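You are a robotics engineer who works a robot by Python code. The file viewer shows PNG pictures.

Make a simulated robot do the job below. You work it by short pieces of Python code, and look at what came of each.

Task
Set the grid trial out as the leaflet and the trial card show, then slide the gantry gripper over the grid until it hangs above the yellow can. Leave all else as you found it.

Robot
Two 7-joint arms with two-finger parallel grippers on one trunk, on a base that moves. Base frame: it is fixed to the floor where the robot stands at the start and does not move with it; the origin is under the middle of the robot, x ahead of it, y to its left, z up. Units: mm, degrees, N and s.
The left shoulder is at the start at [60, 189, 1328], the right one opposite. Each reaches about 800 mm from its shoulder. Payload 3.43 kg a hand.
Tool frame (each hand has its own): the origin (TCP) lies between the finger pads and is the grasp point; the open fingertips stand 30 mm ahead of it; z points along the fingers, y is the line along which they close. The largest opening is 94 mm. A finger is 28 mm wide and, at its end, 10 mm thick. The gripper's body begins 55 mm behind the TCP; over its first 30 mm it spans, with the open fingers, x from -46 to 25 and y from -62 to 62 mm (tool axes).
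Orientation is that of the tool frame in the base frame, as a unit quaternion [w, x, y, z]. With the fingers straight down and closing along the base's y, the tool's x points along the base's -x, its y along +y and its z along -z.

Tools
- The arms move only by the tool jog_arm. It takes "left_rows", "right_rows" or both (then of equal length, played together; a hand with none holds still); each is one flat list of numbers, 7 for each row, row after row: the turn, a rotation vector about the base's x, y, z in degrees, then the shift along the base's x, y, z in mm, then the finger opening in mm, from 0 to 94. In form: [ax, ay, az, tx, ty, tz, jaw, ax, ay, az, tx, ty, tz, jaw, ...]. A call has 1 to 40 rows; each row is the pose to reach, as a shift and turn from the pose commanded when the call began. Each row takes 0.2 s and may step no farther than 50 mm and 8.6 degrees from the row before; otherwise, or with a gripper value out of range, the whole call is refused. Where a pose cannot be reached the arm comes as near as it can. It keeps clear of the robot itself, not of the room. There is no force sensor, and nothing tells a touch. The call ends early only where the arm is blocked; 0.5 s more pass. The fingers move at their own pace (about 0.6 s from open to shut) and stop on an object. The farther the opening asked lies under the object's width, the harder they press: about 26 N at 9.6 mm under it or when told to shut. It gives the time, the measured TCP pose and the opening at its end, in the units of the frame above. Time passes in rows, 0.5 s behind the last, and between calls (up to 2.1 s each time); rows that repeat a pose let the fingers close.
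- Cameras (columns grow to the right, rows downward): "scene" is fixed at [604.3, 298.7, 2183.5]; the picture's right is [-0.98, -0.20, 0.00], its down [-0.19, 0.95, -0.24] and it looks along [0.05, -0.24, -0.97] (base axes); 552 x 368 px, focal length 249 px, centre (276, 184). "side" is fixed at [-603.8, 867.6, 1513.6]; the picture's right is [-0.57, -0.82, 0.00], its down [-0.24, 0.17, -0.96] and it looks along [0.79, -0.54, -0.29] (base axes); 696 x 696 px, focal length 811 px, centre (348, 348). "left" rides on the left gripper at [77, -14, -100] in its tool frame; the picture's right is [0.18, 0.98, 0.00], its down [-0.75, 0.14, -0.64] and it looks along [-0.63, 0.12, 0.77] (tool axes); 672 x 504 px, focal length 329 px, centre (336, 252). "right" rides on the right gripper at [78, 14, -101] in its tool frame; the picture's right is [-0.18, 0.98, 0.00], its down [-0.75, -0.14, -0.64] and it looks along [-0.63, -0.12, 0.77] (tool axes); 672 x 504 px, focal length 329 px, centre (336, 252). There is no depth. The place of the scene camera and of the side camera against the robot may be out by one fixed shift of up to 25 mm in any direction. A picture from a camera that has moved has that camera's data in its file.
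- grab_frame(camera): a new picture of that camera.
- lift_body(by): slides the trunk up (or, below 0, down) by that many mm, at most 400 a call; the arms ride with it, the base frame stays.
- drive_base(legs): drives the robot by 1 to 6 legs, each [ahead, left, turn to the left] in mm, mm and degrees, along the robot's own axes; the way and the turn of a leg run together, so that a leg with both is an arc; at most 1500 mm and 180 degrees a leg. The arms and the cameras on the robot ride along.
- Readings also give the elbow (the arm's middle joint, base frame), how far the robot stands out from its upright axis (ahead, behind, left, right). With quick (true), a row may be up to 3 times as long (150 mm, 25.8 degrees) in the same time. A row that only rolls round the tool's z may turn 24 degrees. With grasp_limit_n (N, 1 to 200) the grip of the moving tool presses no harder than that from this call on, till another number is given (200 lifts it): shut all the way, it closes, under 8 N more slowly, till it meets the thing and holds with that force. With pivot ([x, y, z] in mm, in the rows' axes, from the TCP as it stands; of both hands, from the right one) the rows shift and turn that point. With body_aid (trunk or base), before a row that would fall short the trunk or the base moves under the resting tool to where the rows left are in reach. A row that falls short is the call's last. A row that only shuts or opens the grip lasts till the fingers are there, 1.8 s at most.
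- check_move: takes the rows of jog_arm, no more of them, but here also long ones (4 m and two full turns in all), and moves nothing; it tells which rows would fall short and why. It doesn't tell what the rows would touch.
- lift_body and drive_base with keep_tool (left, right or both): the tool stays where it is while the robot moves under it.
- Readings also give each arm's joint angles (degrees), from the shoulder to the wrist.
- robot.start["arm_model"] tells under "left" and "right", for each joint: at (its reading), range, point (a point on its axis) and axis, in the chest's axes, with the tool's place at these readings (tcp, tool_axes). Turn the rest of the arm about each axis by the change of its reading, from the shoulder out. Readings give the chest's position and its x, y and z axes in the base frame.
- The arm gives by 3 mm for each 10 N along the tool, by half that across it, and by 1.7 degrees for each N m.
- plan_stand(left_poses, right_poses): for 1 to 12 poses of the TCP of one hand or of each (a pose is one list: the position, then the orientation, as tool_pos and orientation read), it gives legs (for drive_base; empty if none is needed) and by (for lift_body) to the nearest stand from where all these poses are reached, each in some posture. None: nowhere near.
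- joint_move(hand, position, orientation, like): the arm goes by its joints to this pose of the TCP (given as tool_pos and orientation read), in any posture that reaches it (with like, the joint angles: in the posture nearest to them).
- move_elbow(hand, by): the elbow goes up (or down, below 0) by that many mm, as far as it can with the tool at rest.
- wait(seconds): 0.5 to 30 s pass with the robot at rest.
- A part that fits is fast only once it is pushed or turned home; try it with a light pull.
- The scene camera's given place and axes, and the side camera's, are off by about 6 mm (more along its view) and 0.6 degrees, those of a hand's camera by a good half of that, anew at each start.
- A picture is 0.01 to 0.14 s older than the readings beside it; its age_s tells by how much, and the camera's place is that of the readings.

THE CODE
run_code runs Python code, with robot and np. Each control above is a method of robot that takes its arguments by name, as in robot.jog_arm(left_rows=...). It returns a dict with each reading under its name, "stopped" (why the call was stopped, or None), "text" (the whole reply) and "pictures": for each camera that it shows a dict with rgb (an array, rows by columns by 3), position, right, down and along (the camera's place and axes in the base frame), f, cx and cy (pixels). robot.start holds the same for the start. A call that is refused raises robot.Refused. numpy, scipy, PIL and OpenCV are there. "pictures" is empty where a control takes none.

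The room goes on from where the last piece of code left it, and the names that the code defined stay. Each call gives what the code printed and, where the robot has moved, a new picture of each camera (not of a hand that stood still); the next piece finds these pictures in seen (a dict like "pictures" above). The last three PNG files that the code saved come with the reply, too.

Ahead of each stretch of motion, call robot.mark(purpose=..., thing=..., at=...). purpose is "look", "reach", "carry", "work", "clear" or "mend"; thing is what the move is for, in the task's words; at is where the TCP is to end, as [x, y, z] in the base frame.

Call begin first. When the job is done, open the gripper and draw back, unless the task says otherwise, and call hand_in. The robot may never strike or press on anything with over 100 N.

Request:
begin()

```text
The code runs in /workdir/runs/start0.
clock: 0.0
left_tool_pos: [282.6, -53.3, 1273.0]
left_orientation: [0.0, -0.001, 1.0, 0.0]
left_width: 93.8
left_joint angles: [-47.5, 11.5, 1.3, 118.5, 0.0, 48.7, 47.4]
left_elbow: [126.6, 114.4, 1631.4]
right_tool_pos: [259.3, -321.5, 1267.3]
right_orientation: [0.001, 0.0, 1.0, 0.0]
right_width: 93.6
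right_joint angles: [33.5, -8.1, 12.3, 130.9, 0.0, 44.9, -33.5]
right_elbow: [80.9, -203.3, 1642.5]
trunk travel left (down, up): [-900.0, 90.0]
robot x, y, heading: [2.7, -3.5, 0.1]
stands out: [335.0, 230.0, 280.0, 384.0]
chest position: [1.4, -1.4, 1327.3]
chest axes: [[1.0, 0.0, -0.0004], [0.0, 1.0, 0.0009], [0.0004, -0.0009, 1.0]]
at 0 s; pictures: scene, right, left, side
```

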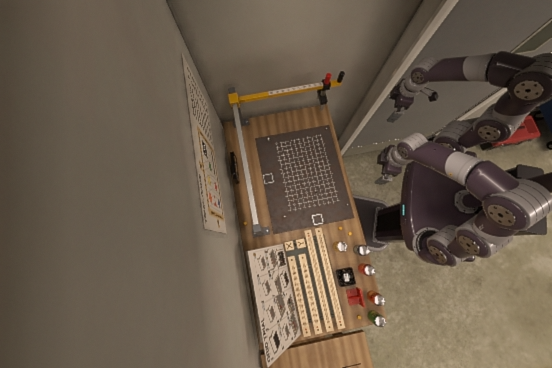

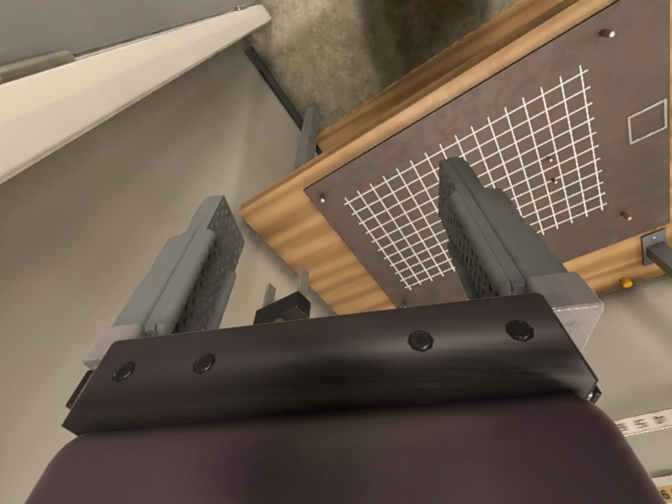

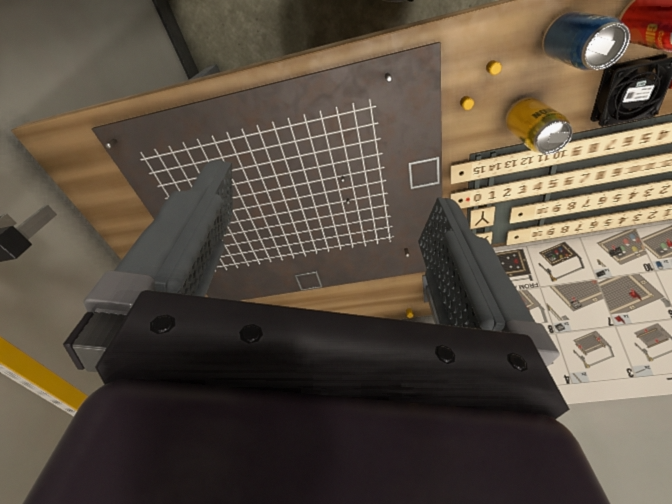

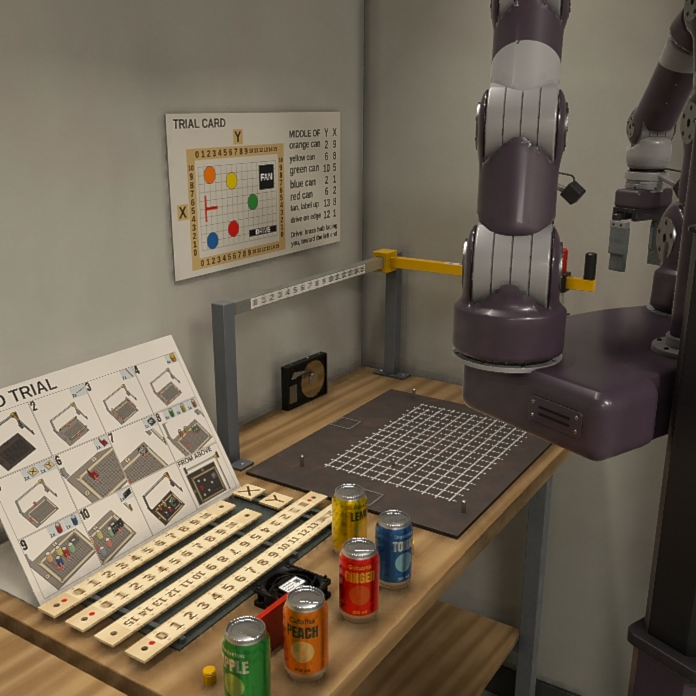

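```python
from PIL import Image
import numpy as np, cv2
P=robot.start['pictures']
print(robot.start.keys())
for k,v in P.items():
    print(k,{a:b for a,b in v.items() if a!='rgb'})
def crop(p,box,s,name,rot=0):
    im=Image.fromarray(p['rgb'] if isinstance(p,dict) else p).crop(box)
    im=im.resize((int(im.width*s),int(im.height*s)),Image.LANCZOS)
    if rot: im=im.rotate(rot,expand=True)
    im.save(name)
crop(P['side'],(155,100,355,290),5,'a.png')
crop(P['side'],(0,325,250,620),4,'b.png')
crop(P['scene'],(170,40,400,368),4,'c.png')
print(robot.start['arm_model'])
```

```text
dict_keys(['stopped', 'text', 'clock', 'left_tool_pos', 'left_orientation', 'left_width', 'left_joint angles', 'left_elbow', 'right_tool_pos', 'right_orientation', 'right_width', 'right_joint angles', 'right_elbow', 'trunk travel left (down, up)', 'robot x, y, heading', 'stands out', 'chest position', 'chest axes', 'pictures', 'arm_model'])
scene {'position': array([ 604.3,  298.7, 2183.5]), 'right': array([-0.9797, -0.2003,  0.    ]), 'down': array([-0.1943,  0.9502, -0.2436]), 'along': array([ 0.0488, -0.2387, -0.9699]), 'f': 249.3, 'cx': 276.0, 'cy': 184.0, 'age_s': 0.033}
right {'position': array([ 181.3, -309. , 1369.9]), 'right': array([0.1828, 0.9831, 0.0015]), 'down': array([ 0.7544, -0.1413,  0.641 ]), 'along': array([ 0.6304, -0.1161, -0.7675]), 'f': 328.8, 'cx': 336.0, 'cy': 252.0, 'age_s': 0.032}
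left {'position': array([ 203.8,  -68. , 1373.7]), 'right': array([-1.828e-01,  9.832e-01,  1.000e-04]), 'down': array([0.7532, 0.14  , 0.6427]), 'along': array([ 0.6318,  0.1175, -0.7661]), 'f': 328.8, 'cx': 336.0, 'cy': 252.0, 'age_s': 0.038}
side {'position': array([-603.8,  867.6, 1513.6]), 'right': array([-0.5668, -0.8238,  0.    ]), 'down': array([-0.2401,  0.1652, -0.9566]), 'along': array([ 0.7881, -0.5422, -0.2914]), 'f': 810.7, 'cx': 348.0, 'cy': 348.0, 'age_s': 0.075}
{'left': {'at': [-47.46, 11.5, 1.26, 118.46, 0.01, 48.7, 47.44], 'range': [[-129.0, 129.0], [-18.0, 155.0], [-26.0, 95.0], [2.0, 147.0], [-164.0, 164.0], [-115.0, 55.0], [-172.0, 172.0]], 'point': [[59.5, 189.9, -99.7], [59.4, 190.0, 0.3], [80.7, 166.8, 155.9], [127.2, 116.2, 303.1], [186.7, 51.3, 272.2], [280.3, -50.7, 151.2], [280.4, -50.8, 81.2]], 'axis': [[-0.0004, 0.0009, 1.0], [0.7369, 0.6761, -0.0003], [0.7369, 0.6761, -0.0003], [0.7369, 0.6761, -0.0003], [-0.5088, 0.5548, 0.6583], [0.7368, 0.6762, -0.0004], [-0.0012, 0.0019, 1.0]], 'slides': [False, False, False, False, False, False, False], 'tcp': [280.5, -51.1, -53.8], 'tool_axes': [[-1.0, 0.0004, -0.0012], [0.0004, 1.0, -0.0019], [0.0012, -0.0019, -1.0]]}, 'right': {'at': [33.51, -8.13, 12.28, 130.93, -0.01, 44.92, -33.51], 'range': [[-129.0, 129.0], [-18.0, 155.0], [-26.0, 95.0], [2.0, 147.0], [-164.0, 164.0], [-115.0, 55.0], [-172.0, 172.0]], 'point': [[59.5, -187.8, -99.4], [59.4, -187.7, 0.6], [40.6, -175.1, 157.7], [79.0, -200.5, 313.6], [150.4, -247.8, 276.9], [258.8, -319.6, 146.7], [258.8, -319.7, 76.7]], 'axis': [[0.0004, -0.0009, -1.0], [0.5521, 0.8338, -0.0005], [0.5521, 0.8338, -0.0005], [0.5521, 0.8338, -0.0005], [0.589, -0.3904, -0.7075], [0.552, 0.8339, -0.0006], [0.0004, -0.0009, -1.0]], 'slides': [False, False, False,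 False, False, False, False], 'tcp': [258.8, -319.8, -58.3], 'tool_axes': [[-1.0, -0.0001, -0.0004], [-0.0001, 1.0, -0.0009], [0.0004, -0.0009, -1.0]]}}
at 0 s; pictures: a.png, b.png, c.png
```

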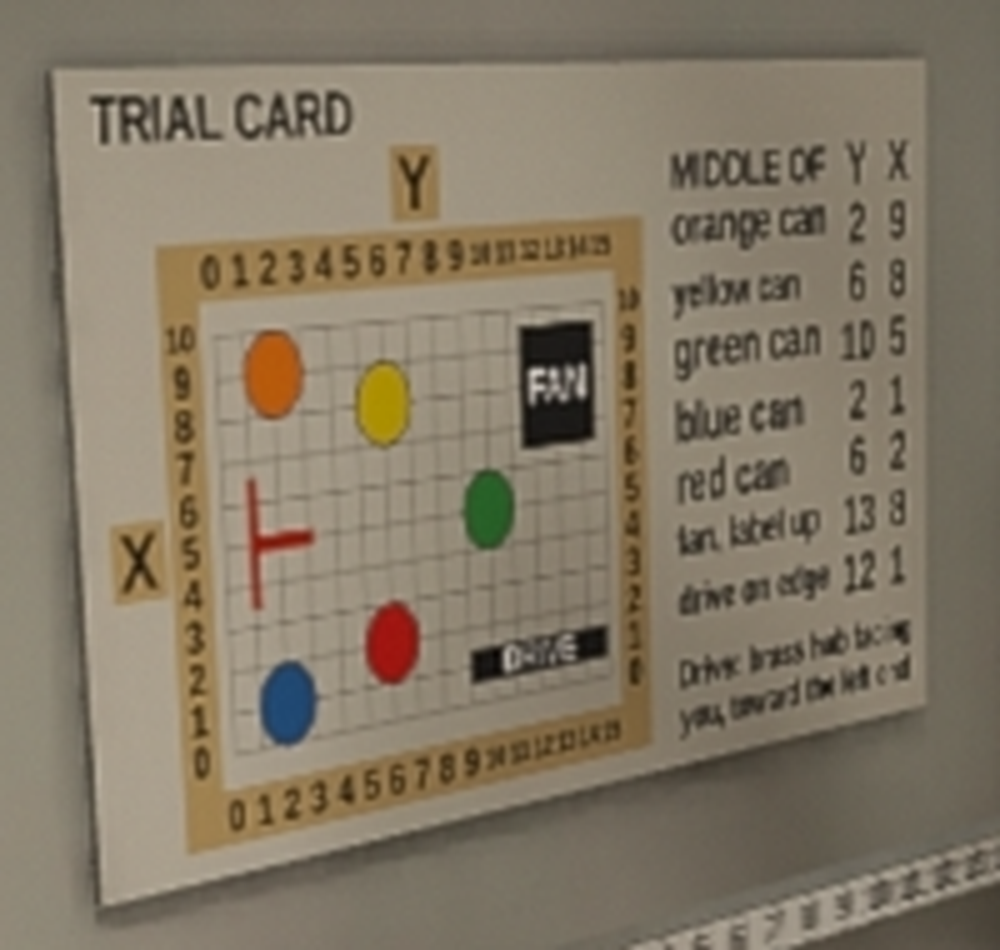

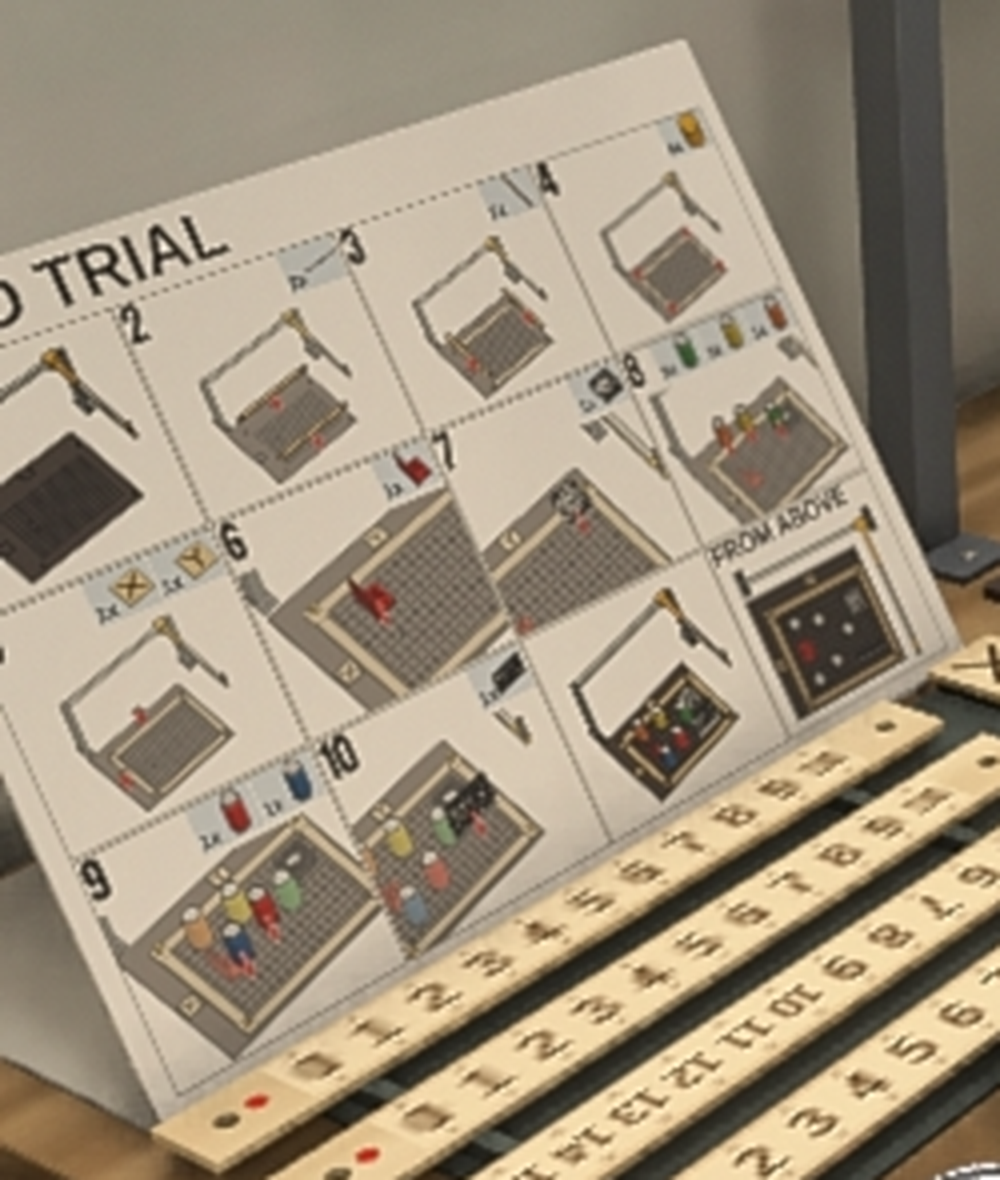

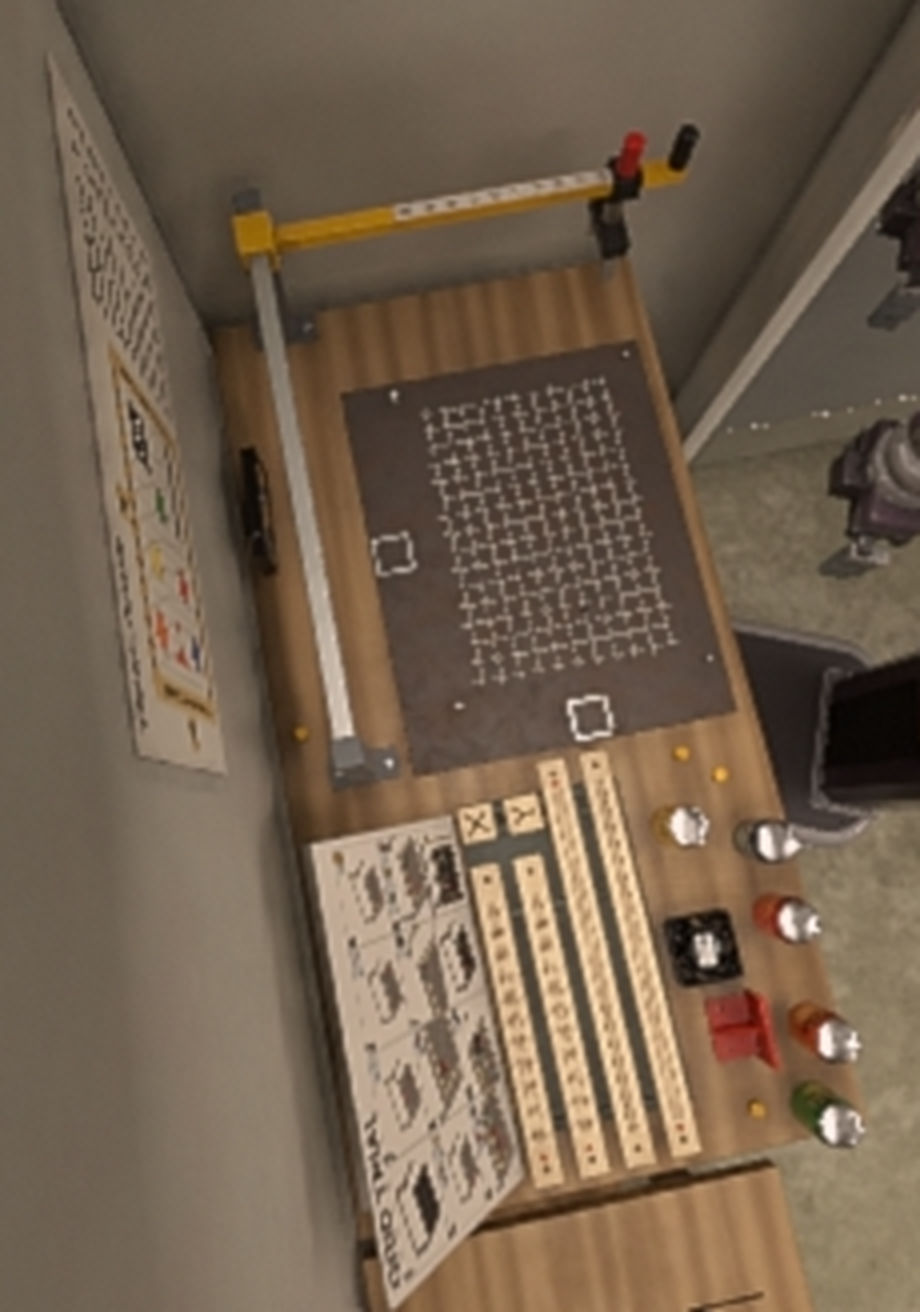

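```python
def avg(cam,n=8):
    acc=[]
    for i in range(n):
        r=robot.grab_frame(camera=cam); p=r['pictures'][cam]; acc.append(p['rgb'].astype(float))
    p=dict(p); p['rgb']=np.clip(np.mean(acc,0)+0.5,0,255).astype(np.uint8); p['fl']=np.mean(acc,0)
    print(cam,np.std(acc,0).mean(), r.get('clock'))
    return p
A0={c:avg(c) for c in ['scene','side','left','right']}
crop(A0['side'],(0,440,420,696),3.5,'a.png')
crop(A0['left'],(400,0,672,410),4,'b.png')
crop(A0['side'],(200,230,620,560),3.3,'c.png')
```

```text
scene 0.6906302725143528 None
side 0.7014809653197133 None
left 2.2812519045199133 None
right 3.3892766083822523 None
at 0 s; pictures: a.png, b.png, c.png
```

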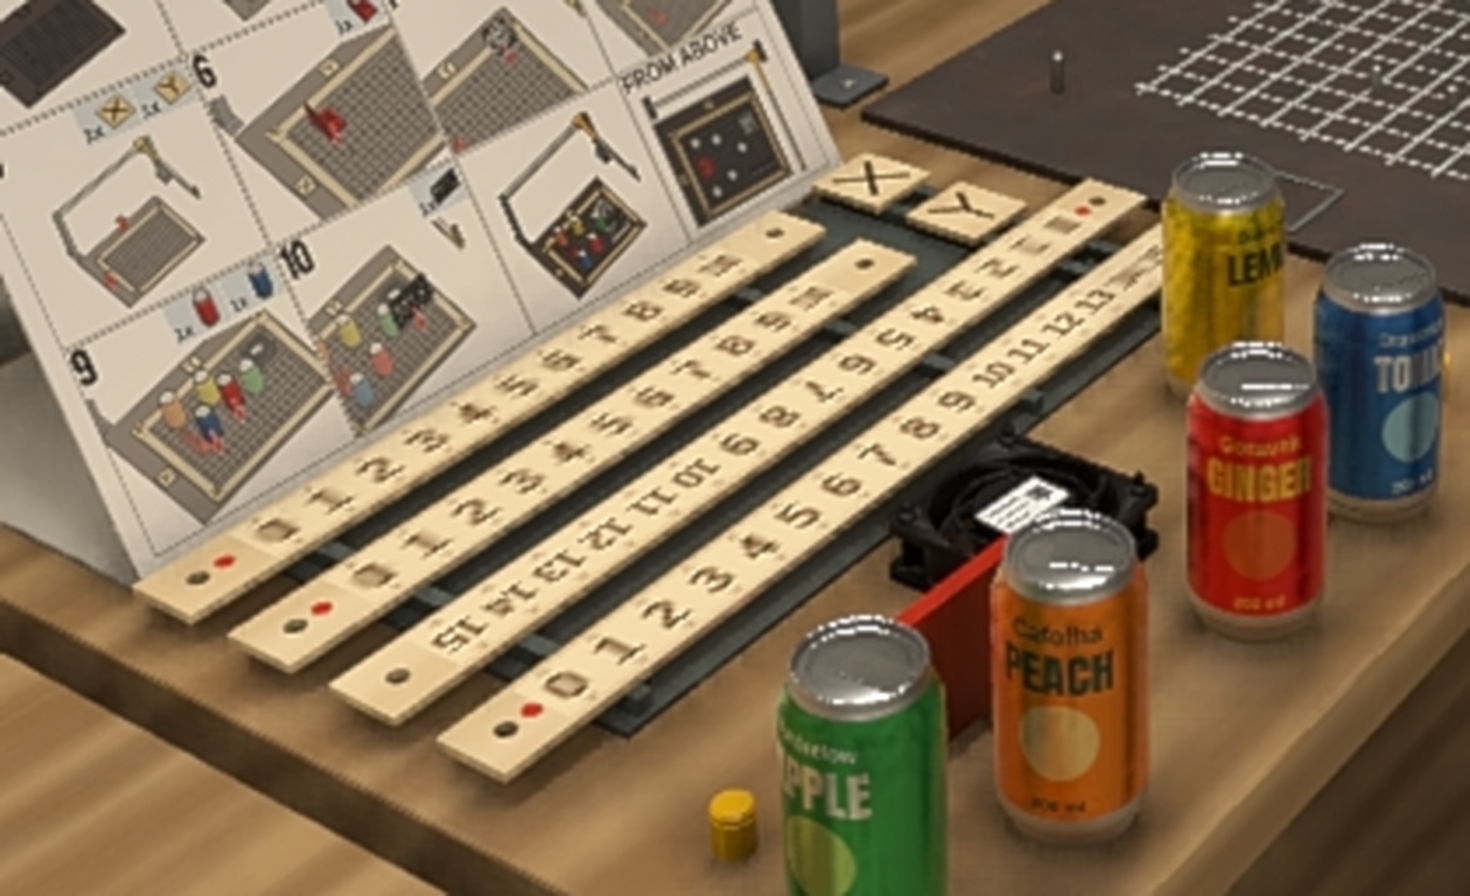

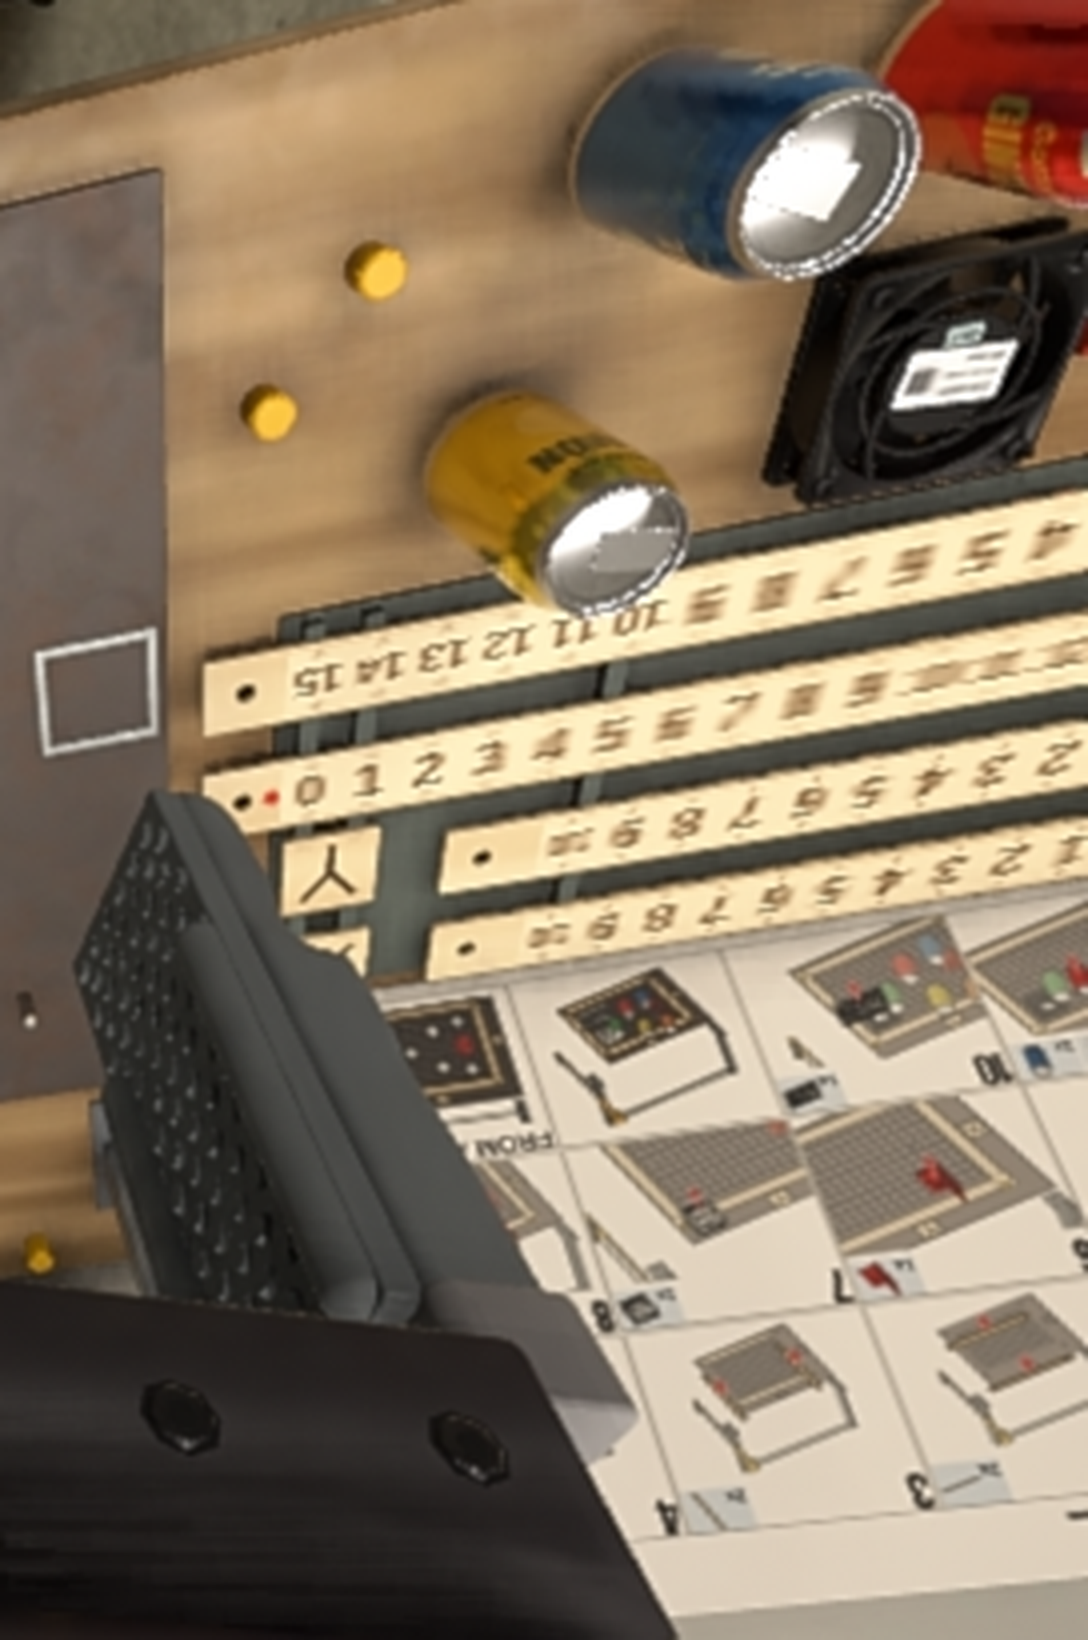

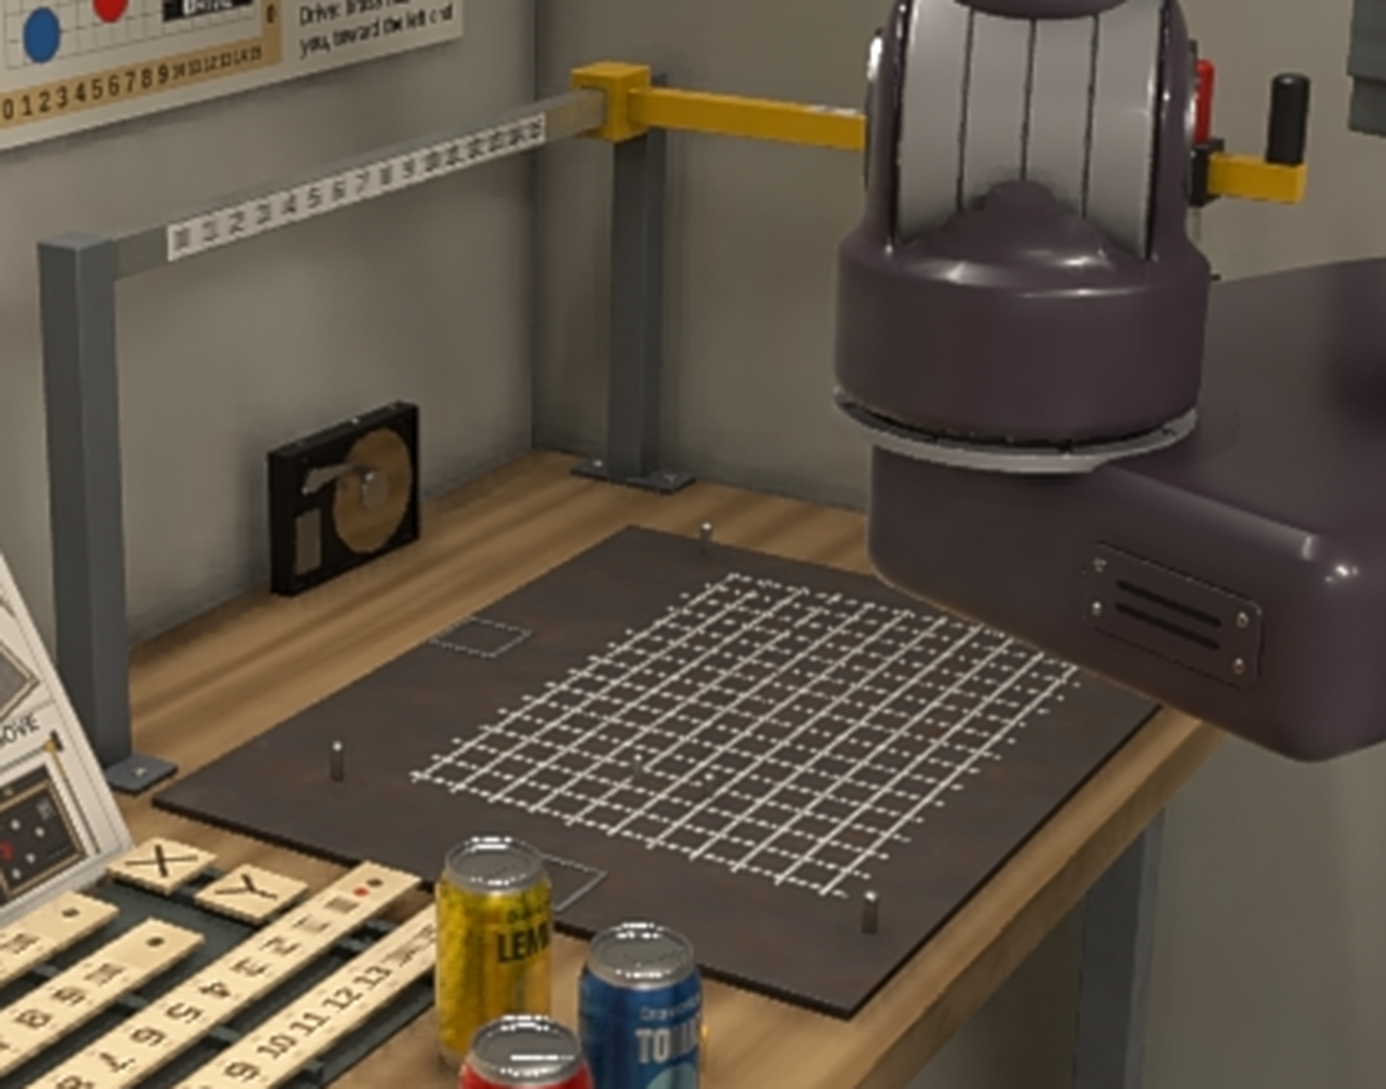

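```python
from scipy.spatial.transform import Rotation as Rot
from scipy.optimize import least_squares
from PIL import ImageDraw
np.set_printoptions(precision=2,suppress=True,linewidth=160)
def ray(p,u,v):
    d=p['along']+p['right']*(u-p['cx'])/p['f']+p['down']*(v-p['cy'])/p['f']
    return d/np.linalg.norm(d)
def onz(p,u,v,z):
    d=ray(p,u,v); return p['position']+d*(z-p['position'][2])/d[2]
def proj(p,X):
    X=np.asarray(X,float)-p['position']; z=X@p['along']
    return np.stack([p['cx']+p['f']*(X@p['right'])/z,p['cy']+p['f']*(X@p['down'])/z],-1)
def tri(obs):
    A=np.zeros((3,3));b=np.zeros(3)
    for p,u,v in obs:
        d=ray(p,u,v);M=np.eye(3)-np.outer(d,d);A+=M;b+=M@p['position']
    X=np.linalg.solve(A,b)
    return X,[np.round(proj(p,X)-[u,v],1).tolist() for p,u,v in obs]
def zoom(p,box,s,name,step=10,marks=None):
    im=Image.fromarray(p['rgb']).crop(box); im=im.resize((int(im.width*s),int(im.height*s)),Image.BICUBIC)
    d=ImageDraw.Draw(im)
    for u in range((box[0]//step+1)*step,box[2],step):
        d.line([((u-box[0])*s,0),((u-box[0])*s,6)],fill=(0,255,255)); d.text(((u-box[0])*s+1,6),str(u),fill=(0,255,255))
    for v in range((box[1]//step+1)*step,box[3],step):
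        d.line([(0,(v-box[1])*s),(6,(v-box[1])*s)],fill=(0,255,255)); d.text((7,(v-box[1])*s-5),str(v),fill=(0,255,255))
    if marks is not None:
        for u,v in marks:
            x,y=(u-box[0])*s,(v-box[1])*s
            d.line([(x-4,y),(x+4,y)],fill=(0,255,0)); d.line([(x,y-4),(x,y+4)],fill=(0,255,0))
    if name: im.save(name)
    return im
zoom(A0['left'],(80,30,460,310),4,'a.png',20)
zoom(A0['right'],(290,0,672,320),4,'b.png',20)
# board corners
print(tri([(A0['left'],92,127),(A0['right'],304,190),(A0['scene'],170+637/4,40+342/4)]))
print(tri([(A0['left'],440.5,42.5),(A0['side'],200+850/3.3,230+1012/3.3),(A0['scene'],170+736/4,40+710/4)]))
```

```text
(array([ 442.59, -411.34,  874.84]), [[-10.4, -1.0], [0.3, -0.5], [-0.9, 2.0]])
(array([237.07,  76.67, 859.84]), [[-0.8, -7.5], [1.1, -3.5], [-1.6, 1.1]])
at 0 s; pictures: a.png, b.png
```

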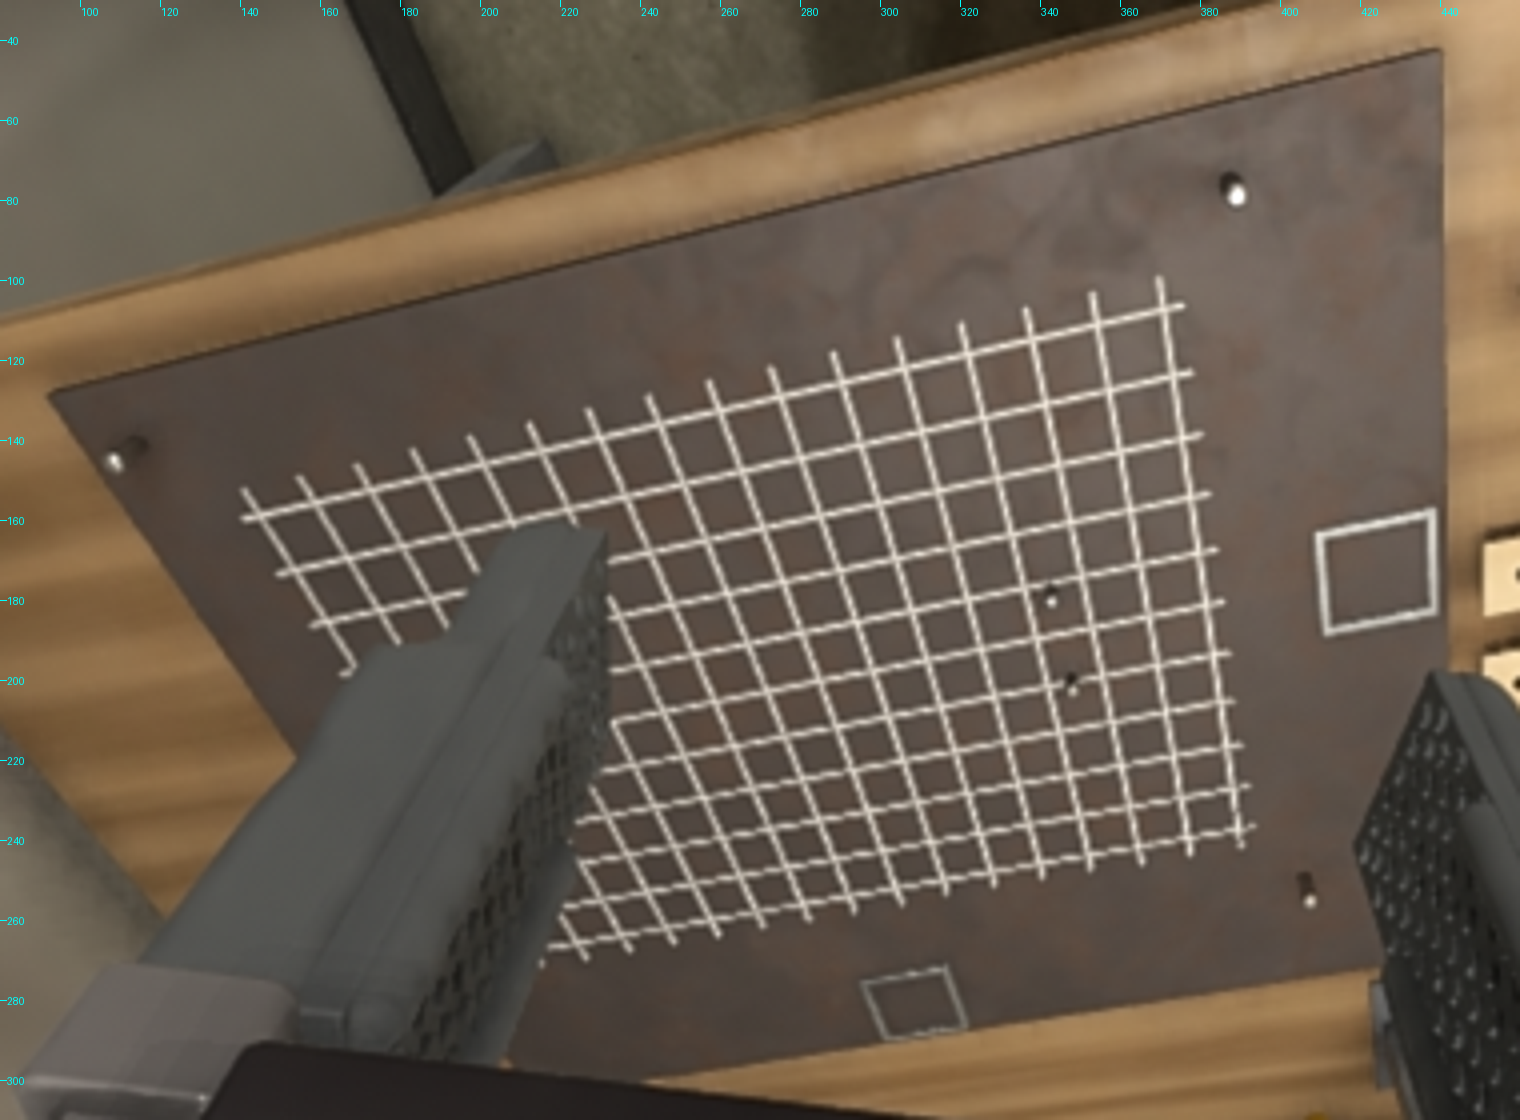

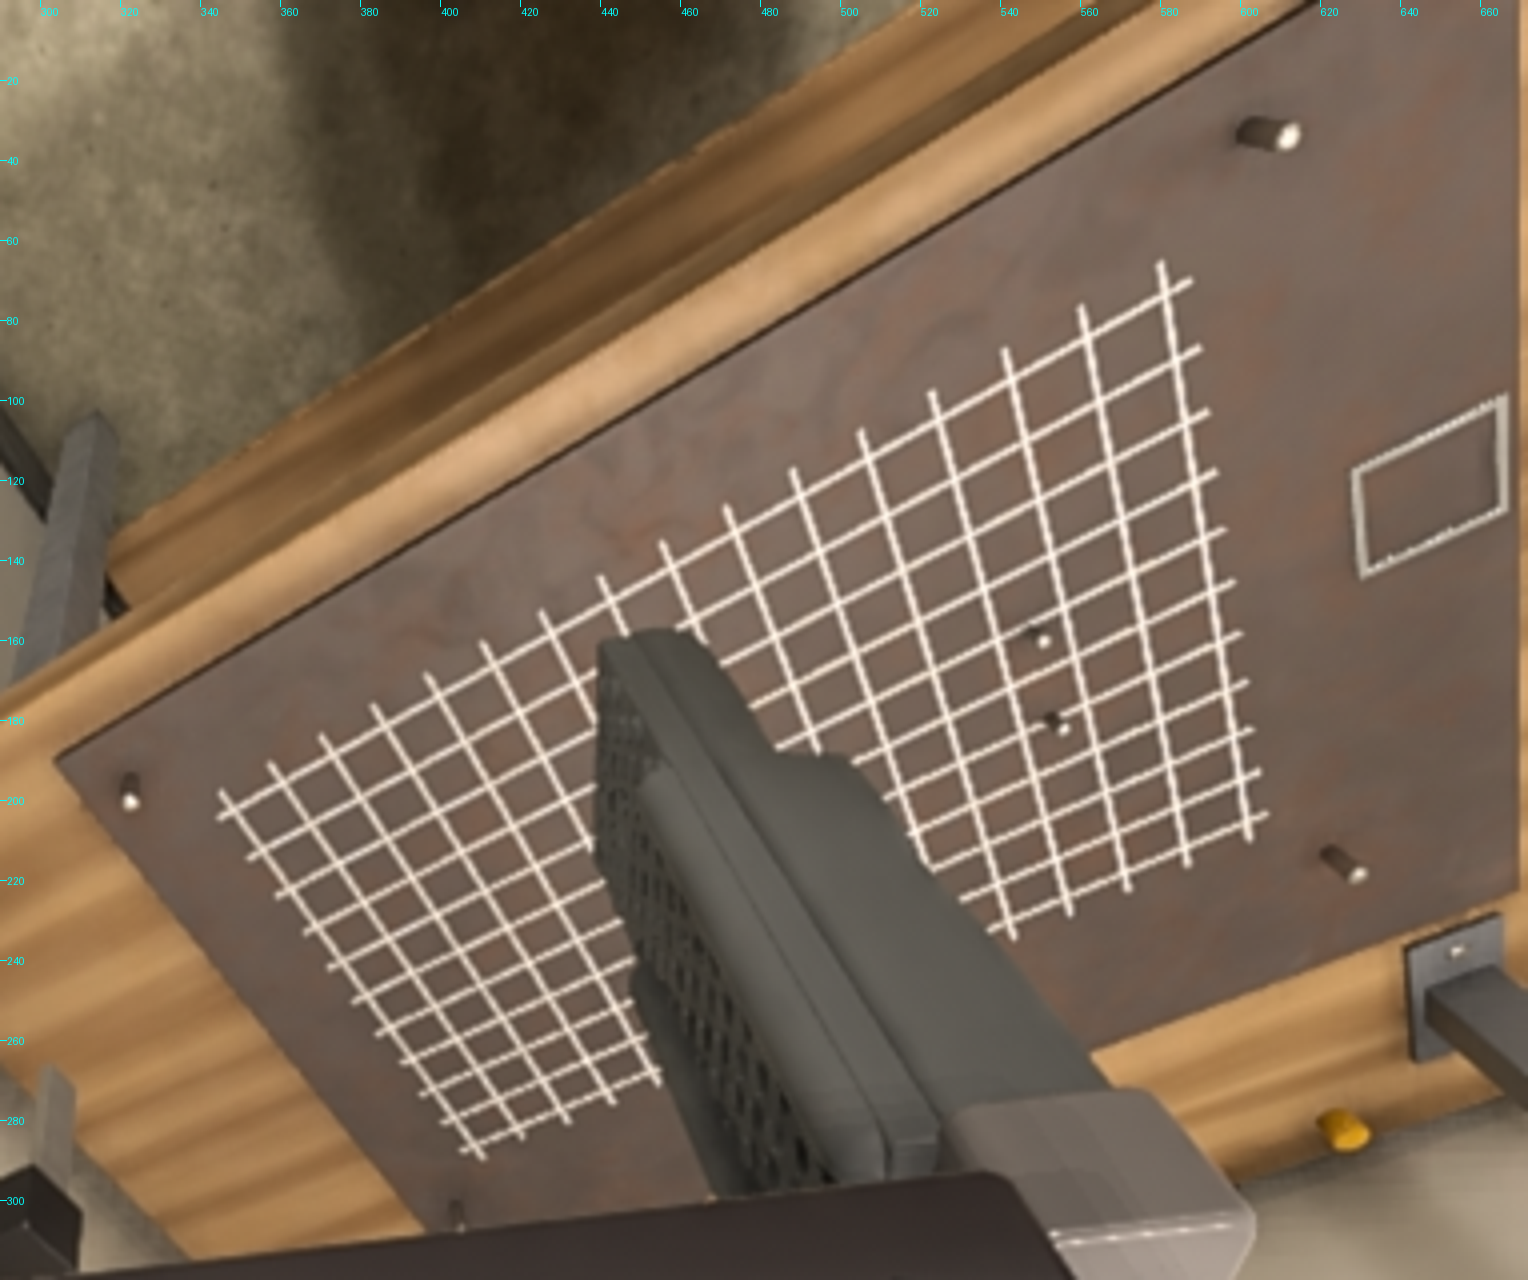

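```python
from scipy.ndimage import map_coordinates, gaussian_filter
def gray(p):
    return (p['fl'] if 'fl' in p else p['rgb'].astype(float)).mean(2)
def samp(g,uv,order=1):
    uv=np.asarray(uv); return map_coordinates(g,[uv[...,1]-0.5,uv[...,0]-0.5],order=order,mode='nearest')
def Hap(H,q):
    q=np.asarray(q,float); r=np.c_[q.reshape(-1,2),np.ones(q.size//2)]@H.T
    return (r[:,:2]/r[:,2:]).reshape(q.shape)
def ridge_pts(p,F,w=3.0,minc=25):
    # F maps grid (X,Y)->px ; returns list (X,Y,axis,u,v)
    g=gaussian_filter(gray(p),0.6); out=[]
    Hh,Ww=g.shape
    for ax in (0,1):
        for a in range(11 if ax==0 else 16):
            for b in np.arange(0.5,15 if ax==0 else 10,1):
                q=np.array([a,b]) if ax==0 else np.array([b,a]); dq=np.array([0,.2]) if ax==0 else np.array([.2,0])
                c=F(q); t=F(q+dq)-F(q-dq); 
                if not(w+2<c[0]<Ww-w-2 and w+2<c[1]<Hh-w-2): continue
                n=np.array([-t[1],t[0]])/np.linalg.norm(t)
                s=np.linspace(-w,w,41)
                prof=np.mean([samp(g,c+k*t+s[:,None]*n,3 if False else 1) for k in np.linspace(-.5,.5,5)],0)
                lo=max(prof[0],prof[-1]); 
                if prof.max()-lo<minc or abs(prof[0]-prof[-1])>0.4*(prof.max()-lo): continue
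                ww=np.clip(prof-(lo+0.3*(prof.max()-lo)),0,None); s0=(ww*s).sum()/ww.sum()
                out.append((q[0],q[1],ax,*(c+s0*n),*n))
    return np.array(out)
def fitH(p,src,dst,w=3,minc=25):
    H=cv2.getPerspectiveTransform(np.float32(src),np.float32(dst))
    for it in range(3):
        R=ridge_pts(p,lambda q:Hap(H,q),w,minc)
        def res(h):
            HH=np.append(h,1).reshape(3,3); return ((Hap(HH,R[:,:2])-R[:,3:5])*R[:,5:7]).sum(1)
        s=least_squares(res,H.ravel()[:8],loss='soft_l1',f_scale=.2,x_scale='jac'); H=np.append(s.x,1).reshape(3,3)
    print(len(R),np.median(abs(s.fun)),np.percentile(abs(s.fun),90))
    return H,R,s.fun
HL,RL,fl=fitH(A0['left'],[(0,0),(0,15),(10,0),(10,14)],[(371.2,107),(145.7,159.2),(389.5,237.5),(224.7,265.7)])
HR,RR,fr=fitH(A0['right'],[(0,0),(0,15),(10,0),(10,15)],[(581.2,73.7),(348.7,203),(601.7,205.7),(408.5,286.7)])
for q in [(0,0),(0,15),(10,0),(10,15),(5,7)]:
    print(q,tri([(A0['left'],*Hap(HL,q)),(A0['right'],*Hap(HR,q))]))
for nm,H in (('left',HL),('right',HR)):
    p=A0[nm];K=np.array([[p['f'],0,p['cx']],[0,p['f'],p['cy']],[0,0,1]]);M=np.linalg.inv(K)@H
    Rc=np.c_[p['right'],p['down'],p['along']]
    a,b=Rc@M[:,0],Rc@M[:,1]
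    print(nm,np.linalg.norm(a)/np.linalg.norm(b),np.degrees(np.arccos(a@b/np.linalg.norm(a)/np.linalg.norm(b))),a/np.linalg.norm(a)*100,b/np.linalg.norm(b)*100,Rc@M[:,2]/np.linalg.norm(b))
```

```text
273 0.01324908925410038 0.03918100148381949
242 0.01651819969698857 0.04402525039486969
(0, 0) (array([344.38,  10.96, 856.25]), [[-0.4, 1.2], [0.3, -1.4]])
(0, 15) (array([ 498.45, -343.92,  844.12]), [[-0.2, 0.8], [-0.1, -0.8]])
(10, 0) (array([580.27, 109.9 , 854.13]), [[-0.6, 1.9], [0.1, -2.2]])
(10, 15) (array([ 739.5 , -244.07,  843.48]), [[-0.5, 1.7], [-0.1, -1.7]])
(5, 7) (array([ 534.15, -102.98,  850.17]), [[-0.4, 1.4], [0.0, -1.5]])
left 1.0000261915849118 89.99843735546725 [92.1  38.97 -0.36] [ 38.97 -92.09   0.15] [  5.51   3.14 -20.55]
right 0.9999555281656908 89.99971116418426 [92.48 38.03  0.65] [ 38.03 -92.49   0.39] [  6.46  12.53 -20.12]
at 0 s; pictures: none, as the robot has not moved
```

```python
PITCH=25.0
# grid frame: x = X*PITCH (away from robot), y = -Y*PITCH (left positive), z up from board top
def g3(q): 
    q=np.asarray(q,float); return np.stack([q[...,0]*PITCH,-q[...,1]*PITCH,0*q[...,0]],-1)
def mkcam(p,Rc,pos):
    c=dict(p); c['position']=np.array(pos,float); c['right'],c['down'],c['along']=Rc[:,0],Rc[:,1],Rc[:,2]; return c
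def camR(p):
    return Rot.from_matrix(np.c_[p['right'],p['down'],p['along']]).as_matrix()
def togrid(p,T):
    Rg,tg=T; return mkcam(p,Rg.T@camR(p),Rg.T@(p['position']-tg))
def pnp_grid(c,ws=(4,3,2.5),minc=25,verbose=True):
    for w in ws:
        R=ridge_pts(c,lambda q:proj(c,g3(q)),w,minc)
        R0=camR(c);p0=c['position']
        def mk(x): return mkcam(c,Rot.from_rotvec(x[:3]/1000).as_matrix()@R0,p0+x[3:])
        def res(x): return ((proj(mk(x),g3(R[:,:2]))-R[:,3:5])*R[:,5:7]).sum(1)
        s=least_squares(res,np.zeros(6),loss='soft_l1',f_scale=.15); c=mk(s.x)
    if verbose: print('pnp',len(R),np.median(abs(s.fun)).round(3),np.percentile(abs(s.fun),90).round(3),c['position'])
    return c
def pnp_pts(c,X,uv):
    R0=camR(c);p0=c['position']
    def mk(x): return mkcam(c,Rot.from_rotvec(x[:3]/1000).as_matrix()@R0,p0+x[3:])
    s=least_squares(lambda x:(proj(mk(x),X)-uv).ravel(),np.zeros(6)); return mk(s.x)
TG=(Rot.from_euler('z',22.65,degrees=True).as_matrix(),np.array([343.,8.,860.]))
Q=np.array([(0,0),(0,15),(10,0),(10,15),(5,7)],float)
GL=pnp_grid(pnp_pts(togrid(A0['left'],TG),g3(Q),Hap(HL,Q)))
GR=pnp_grid(pnp_pts(togrid(A0['right'],TG),g3(Q),Hap(HR,Q)))
print(togrid(A0['left'],TG)['position'],togrid(A0['right'],TG)['position'])
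print(np.linalg.norm(GL['position']-GR['position']),np.linalg.norm(A0['left']['position']-A0['right']['position']))
GS0=togrid(A0['side'],TG);GC0=togrid(A0['scene'],TG)
zoom(A0['side'],(280,380,560,540),5,'a.png',20,proj(GS0,g3(Q)))
zoom(A0['scene'],(245,115,365,240),8,'b.png',10,proj(GC0,g3(Q)))
```

```text
pnp 273 0.014 0.039 [-159.32  -19.39  513.17]
pnp 243 0.016 0.045 [-265.2  -230.36  503.75]
[-157.73  -16.53  513.7 ] [-271.31 -230.28  509.9 ]
236.2371048338709 242.0778593758628
at 0 s; pictures: a.png, b.png
```

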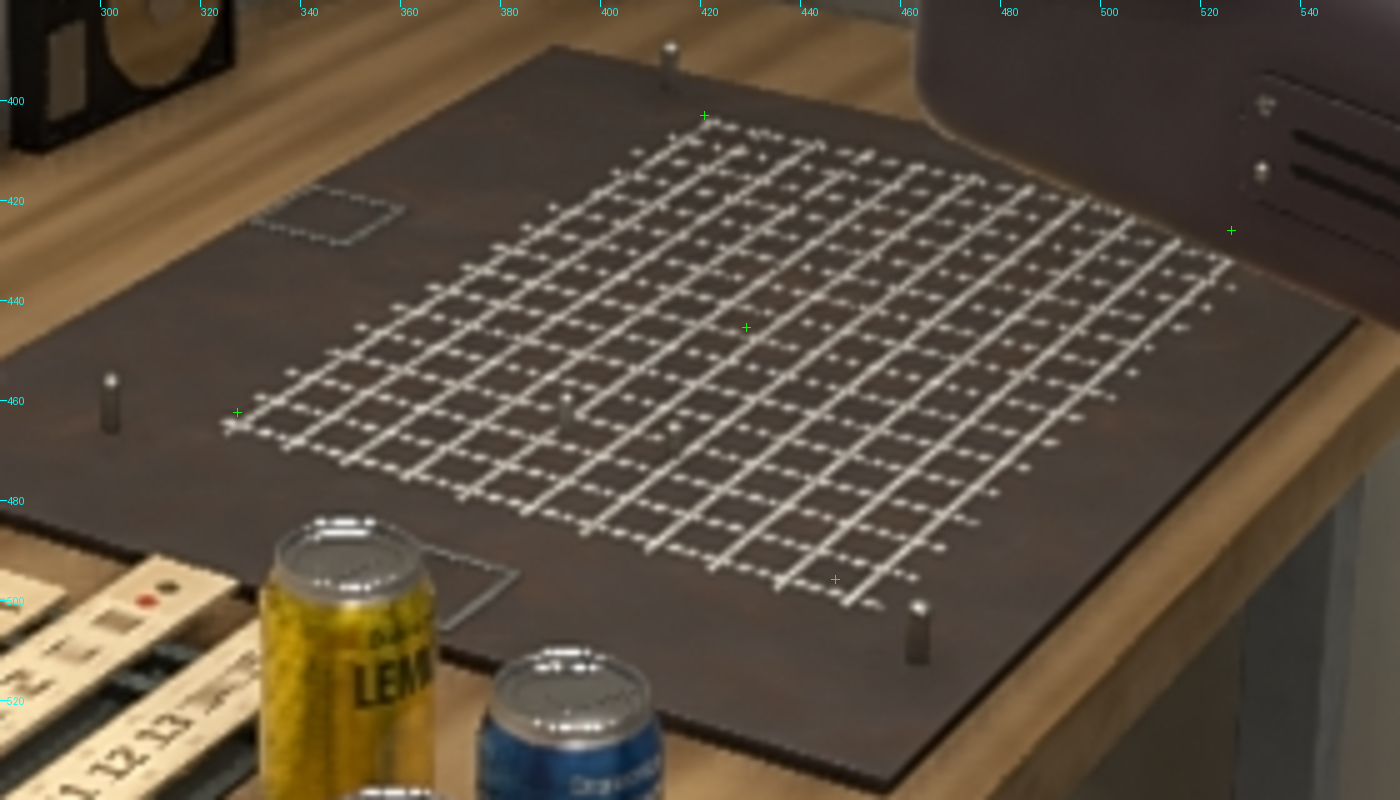

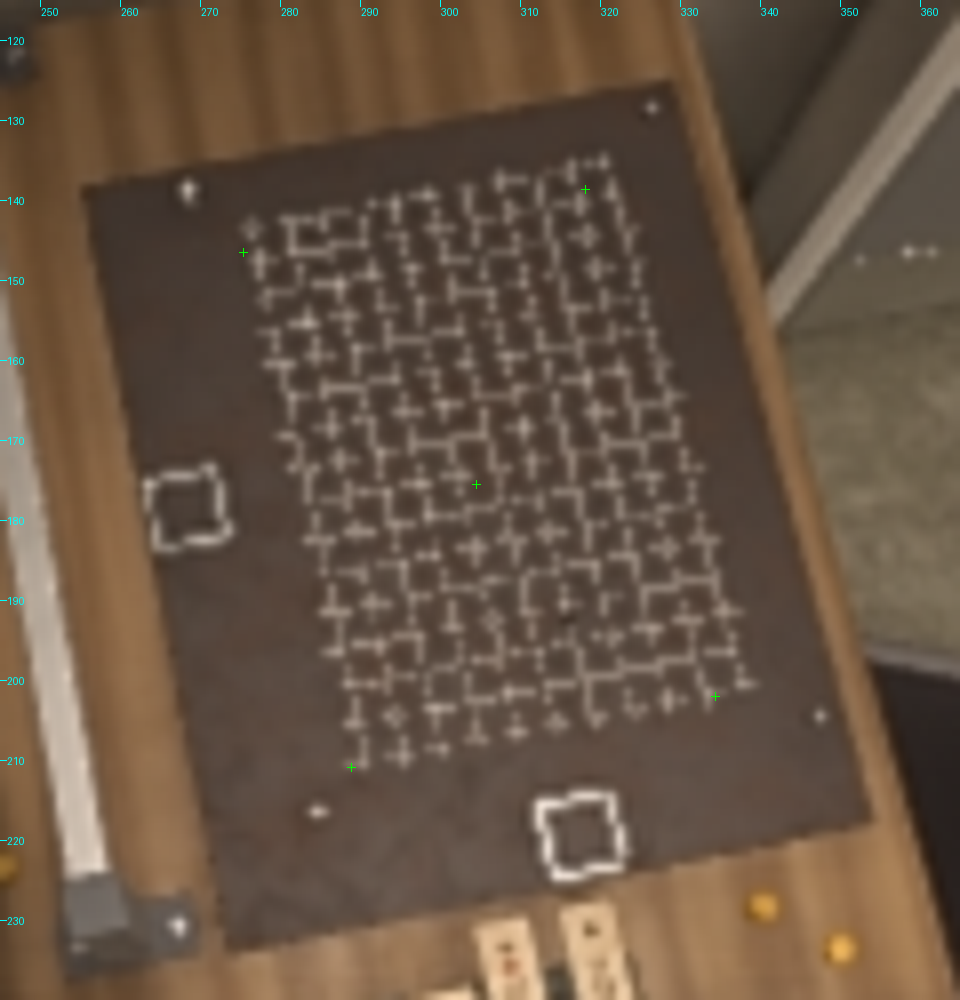

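```python
def rot_only(c,X,uv):
    R0=camR(c);p0=c['position']
    def mk(x): return mkcam(c,Rot.from_rotvec(x[:3]/1000).as_matrix()@R0,p0+x[3:])
    s=least_squares(lambda x:np.r_[(proj(mk(x),X)-uv).ravel()/.3,x[:3]/10,x[3:]/20],np.zeros(6)); print(s.x,s.fun[:-6]*.3); return mk(s.x)
GS=rot_only(GS0,g3([(0,0),(10,0),(10,15)]),np.array([(280+855/5,380+598/5),(280+237/5,380+427/5),(280+710/5,380+121/5)]))
GS=pnp_grid(GS,ws=(2,2,2),minc=15)
GC=rot_only(GC0,g3([(0,0),(10,0),(10,15),(0,15)]),np.array([(245+743/8,115+684/8),(245+363/8,115+763/8),(245+251/8,115+229/8),(245+604/8,115+162/8)]))
print(GS0['position'],GC0['position'],GC['position'])
def ortho(c,z,xr,yr,s,name=None,step=50,marks=None):
    # robot's view: up = +x, left = +y
    xs=np.arange(xr[1],xr[0],-1/s)-.5/s; ys=np.arange(yr[1],yr[0],-1/s)-.5/s
    Xg,Yg=np.meshgrid(xs,ys,indexing='ij'); Pn=np.stack([Xg,Yg,np.full_like(Xg,z)],-1)
    uv=proj(c,Pn)-.5; bad=((Pn-c['position'])@c['along'])<1; uv[bad]=-100
    a=cv2.remap(c['rgb'],uv[...,0].astype('f4'),uv[...,1].astype('f4'),cv2.INTER_CUBIC)
    im=Image.fromarray(a); d=ImageDraw.Draw(im)
    for y in range(int(np.ceil(yr[0]/step))*step,int(yr[1]),step):
        u=(yr[1]-y)*s; d.line([(u,0),(u,8)],fill=(0,255,255)); d.text((u+2,8),str(y),fill=(0,255,255))
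    for x in range(int(np.ceil(xr[0]/step))*step,int(xr[1]),step):
        v=(xr[1]-x)*s; d.line([(0,v),(8,v)],fill=(0,255,255)); d.text((9,v-5),str(x),fill=(0,255,255))
    if marks is not None:
        for m in marks:
            u,v=(yr[1]-m[1])*s,(xr[1]-m[0])*s
            d.line([(u-4,v),(u+4,v)],fill=(0,255,0)); d.line([(u,v-4),(u,v+4)],fill=(0,255,0))
    if name: im.save(name)
    return im
ortho(GC,0,(-200,600),(-600,750),1.2,'a.png')
ortho(GS,10,(-150,420),(50,700),2.2,'b.png')
ortho(GL,0,(-150,550),(-500,450),1.6,'c.png')
```

```text
[ -1.22  -1.24  -5.32  26.63 -26.77 -14.29] [-0.1  -0.01  0.11  0.01  0.01 -0.01]
pnp 311 0.025 0.064 [-521.41 1135.74  639.58]
[  1.92  -5.92  -3.7   -1.17  -6.15 -44.74] [-0.16  0.19  0.23 -0.24 -0.07  0.01 -0.01  0.06]
[-542.74 1157.92  653.6 ] [ 353.1   167.65 1323.5 ] [ 351.93  161.51 1278.76]
at 0 s; pictures: a.png, b.png, c.png
```

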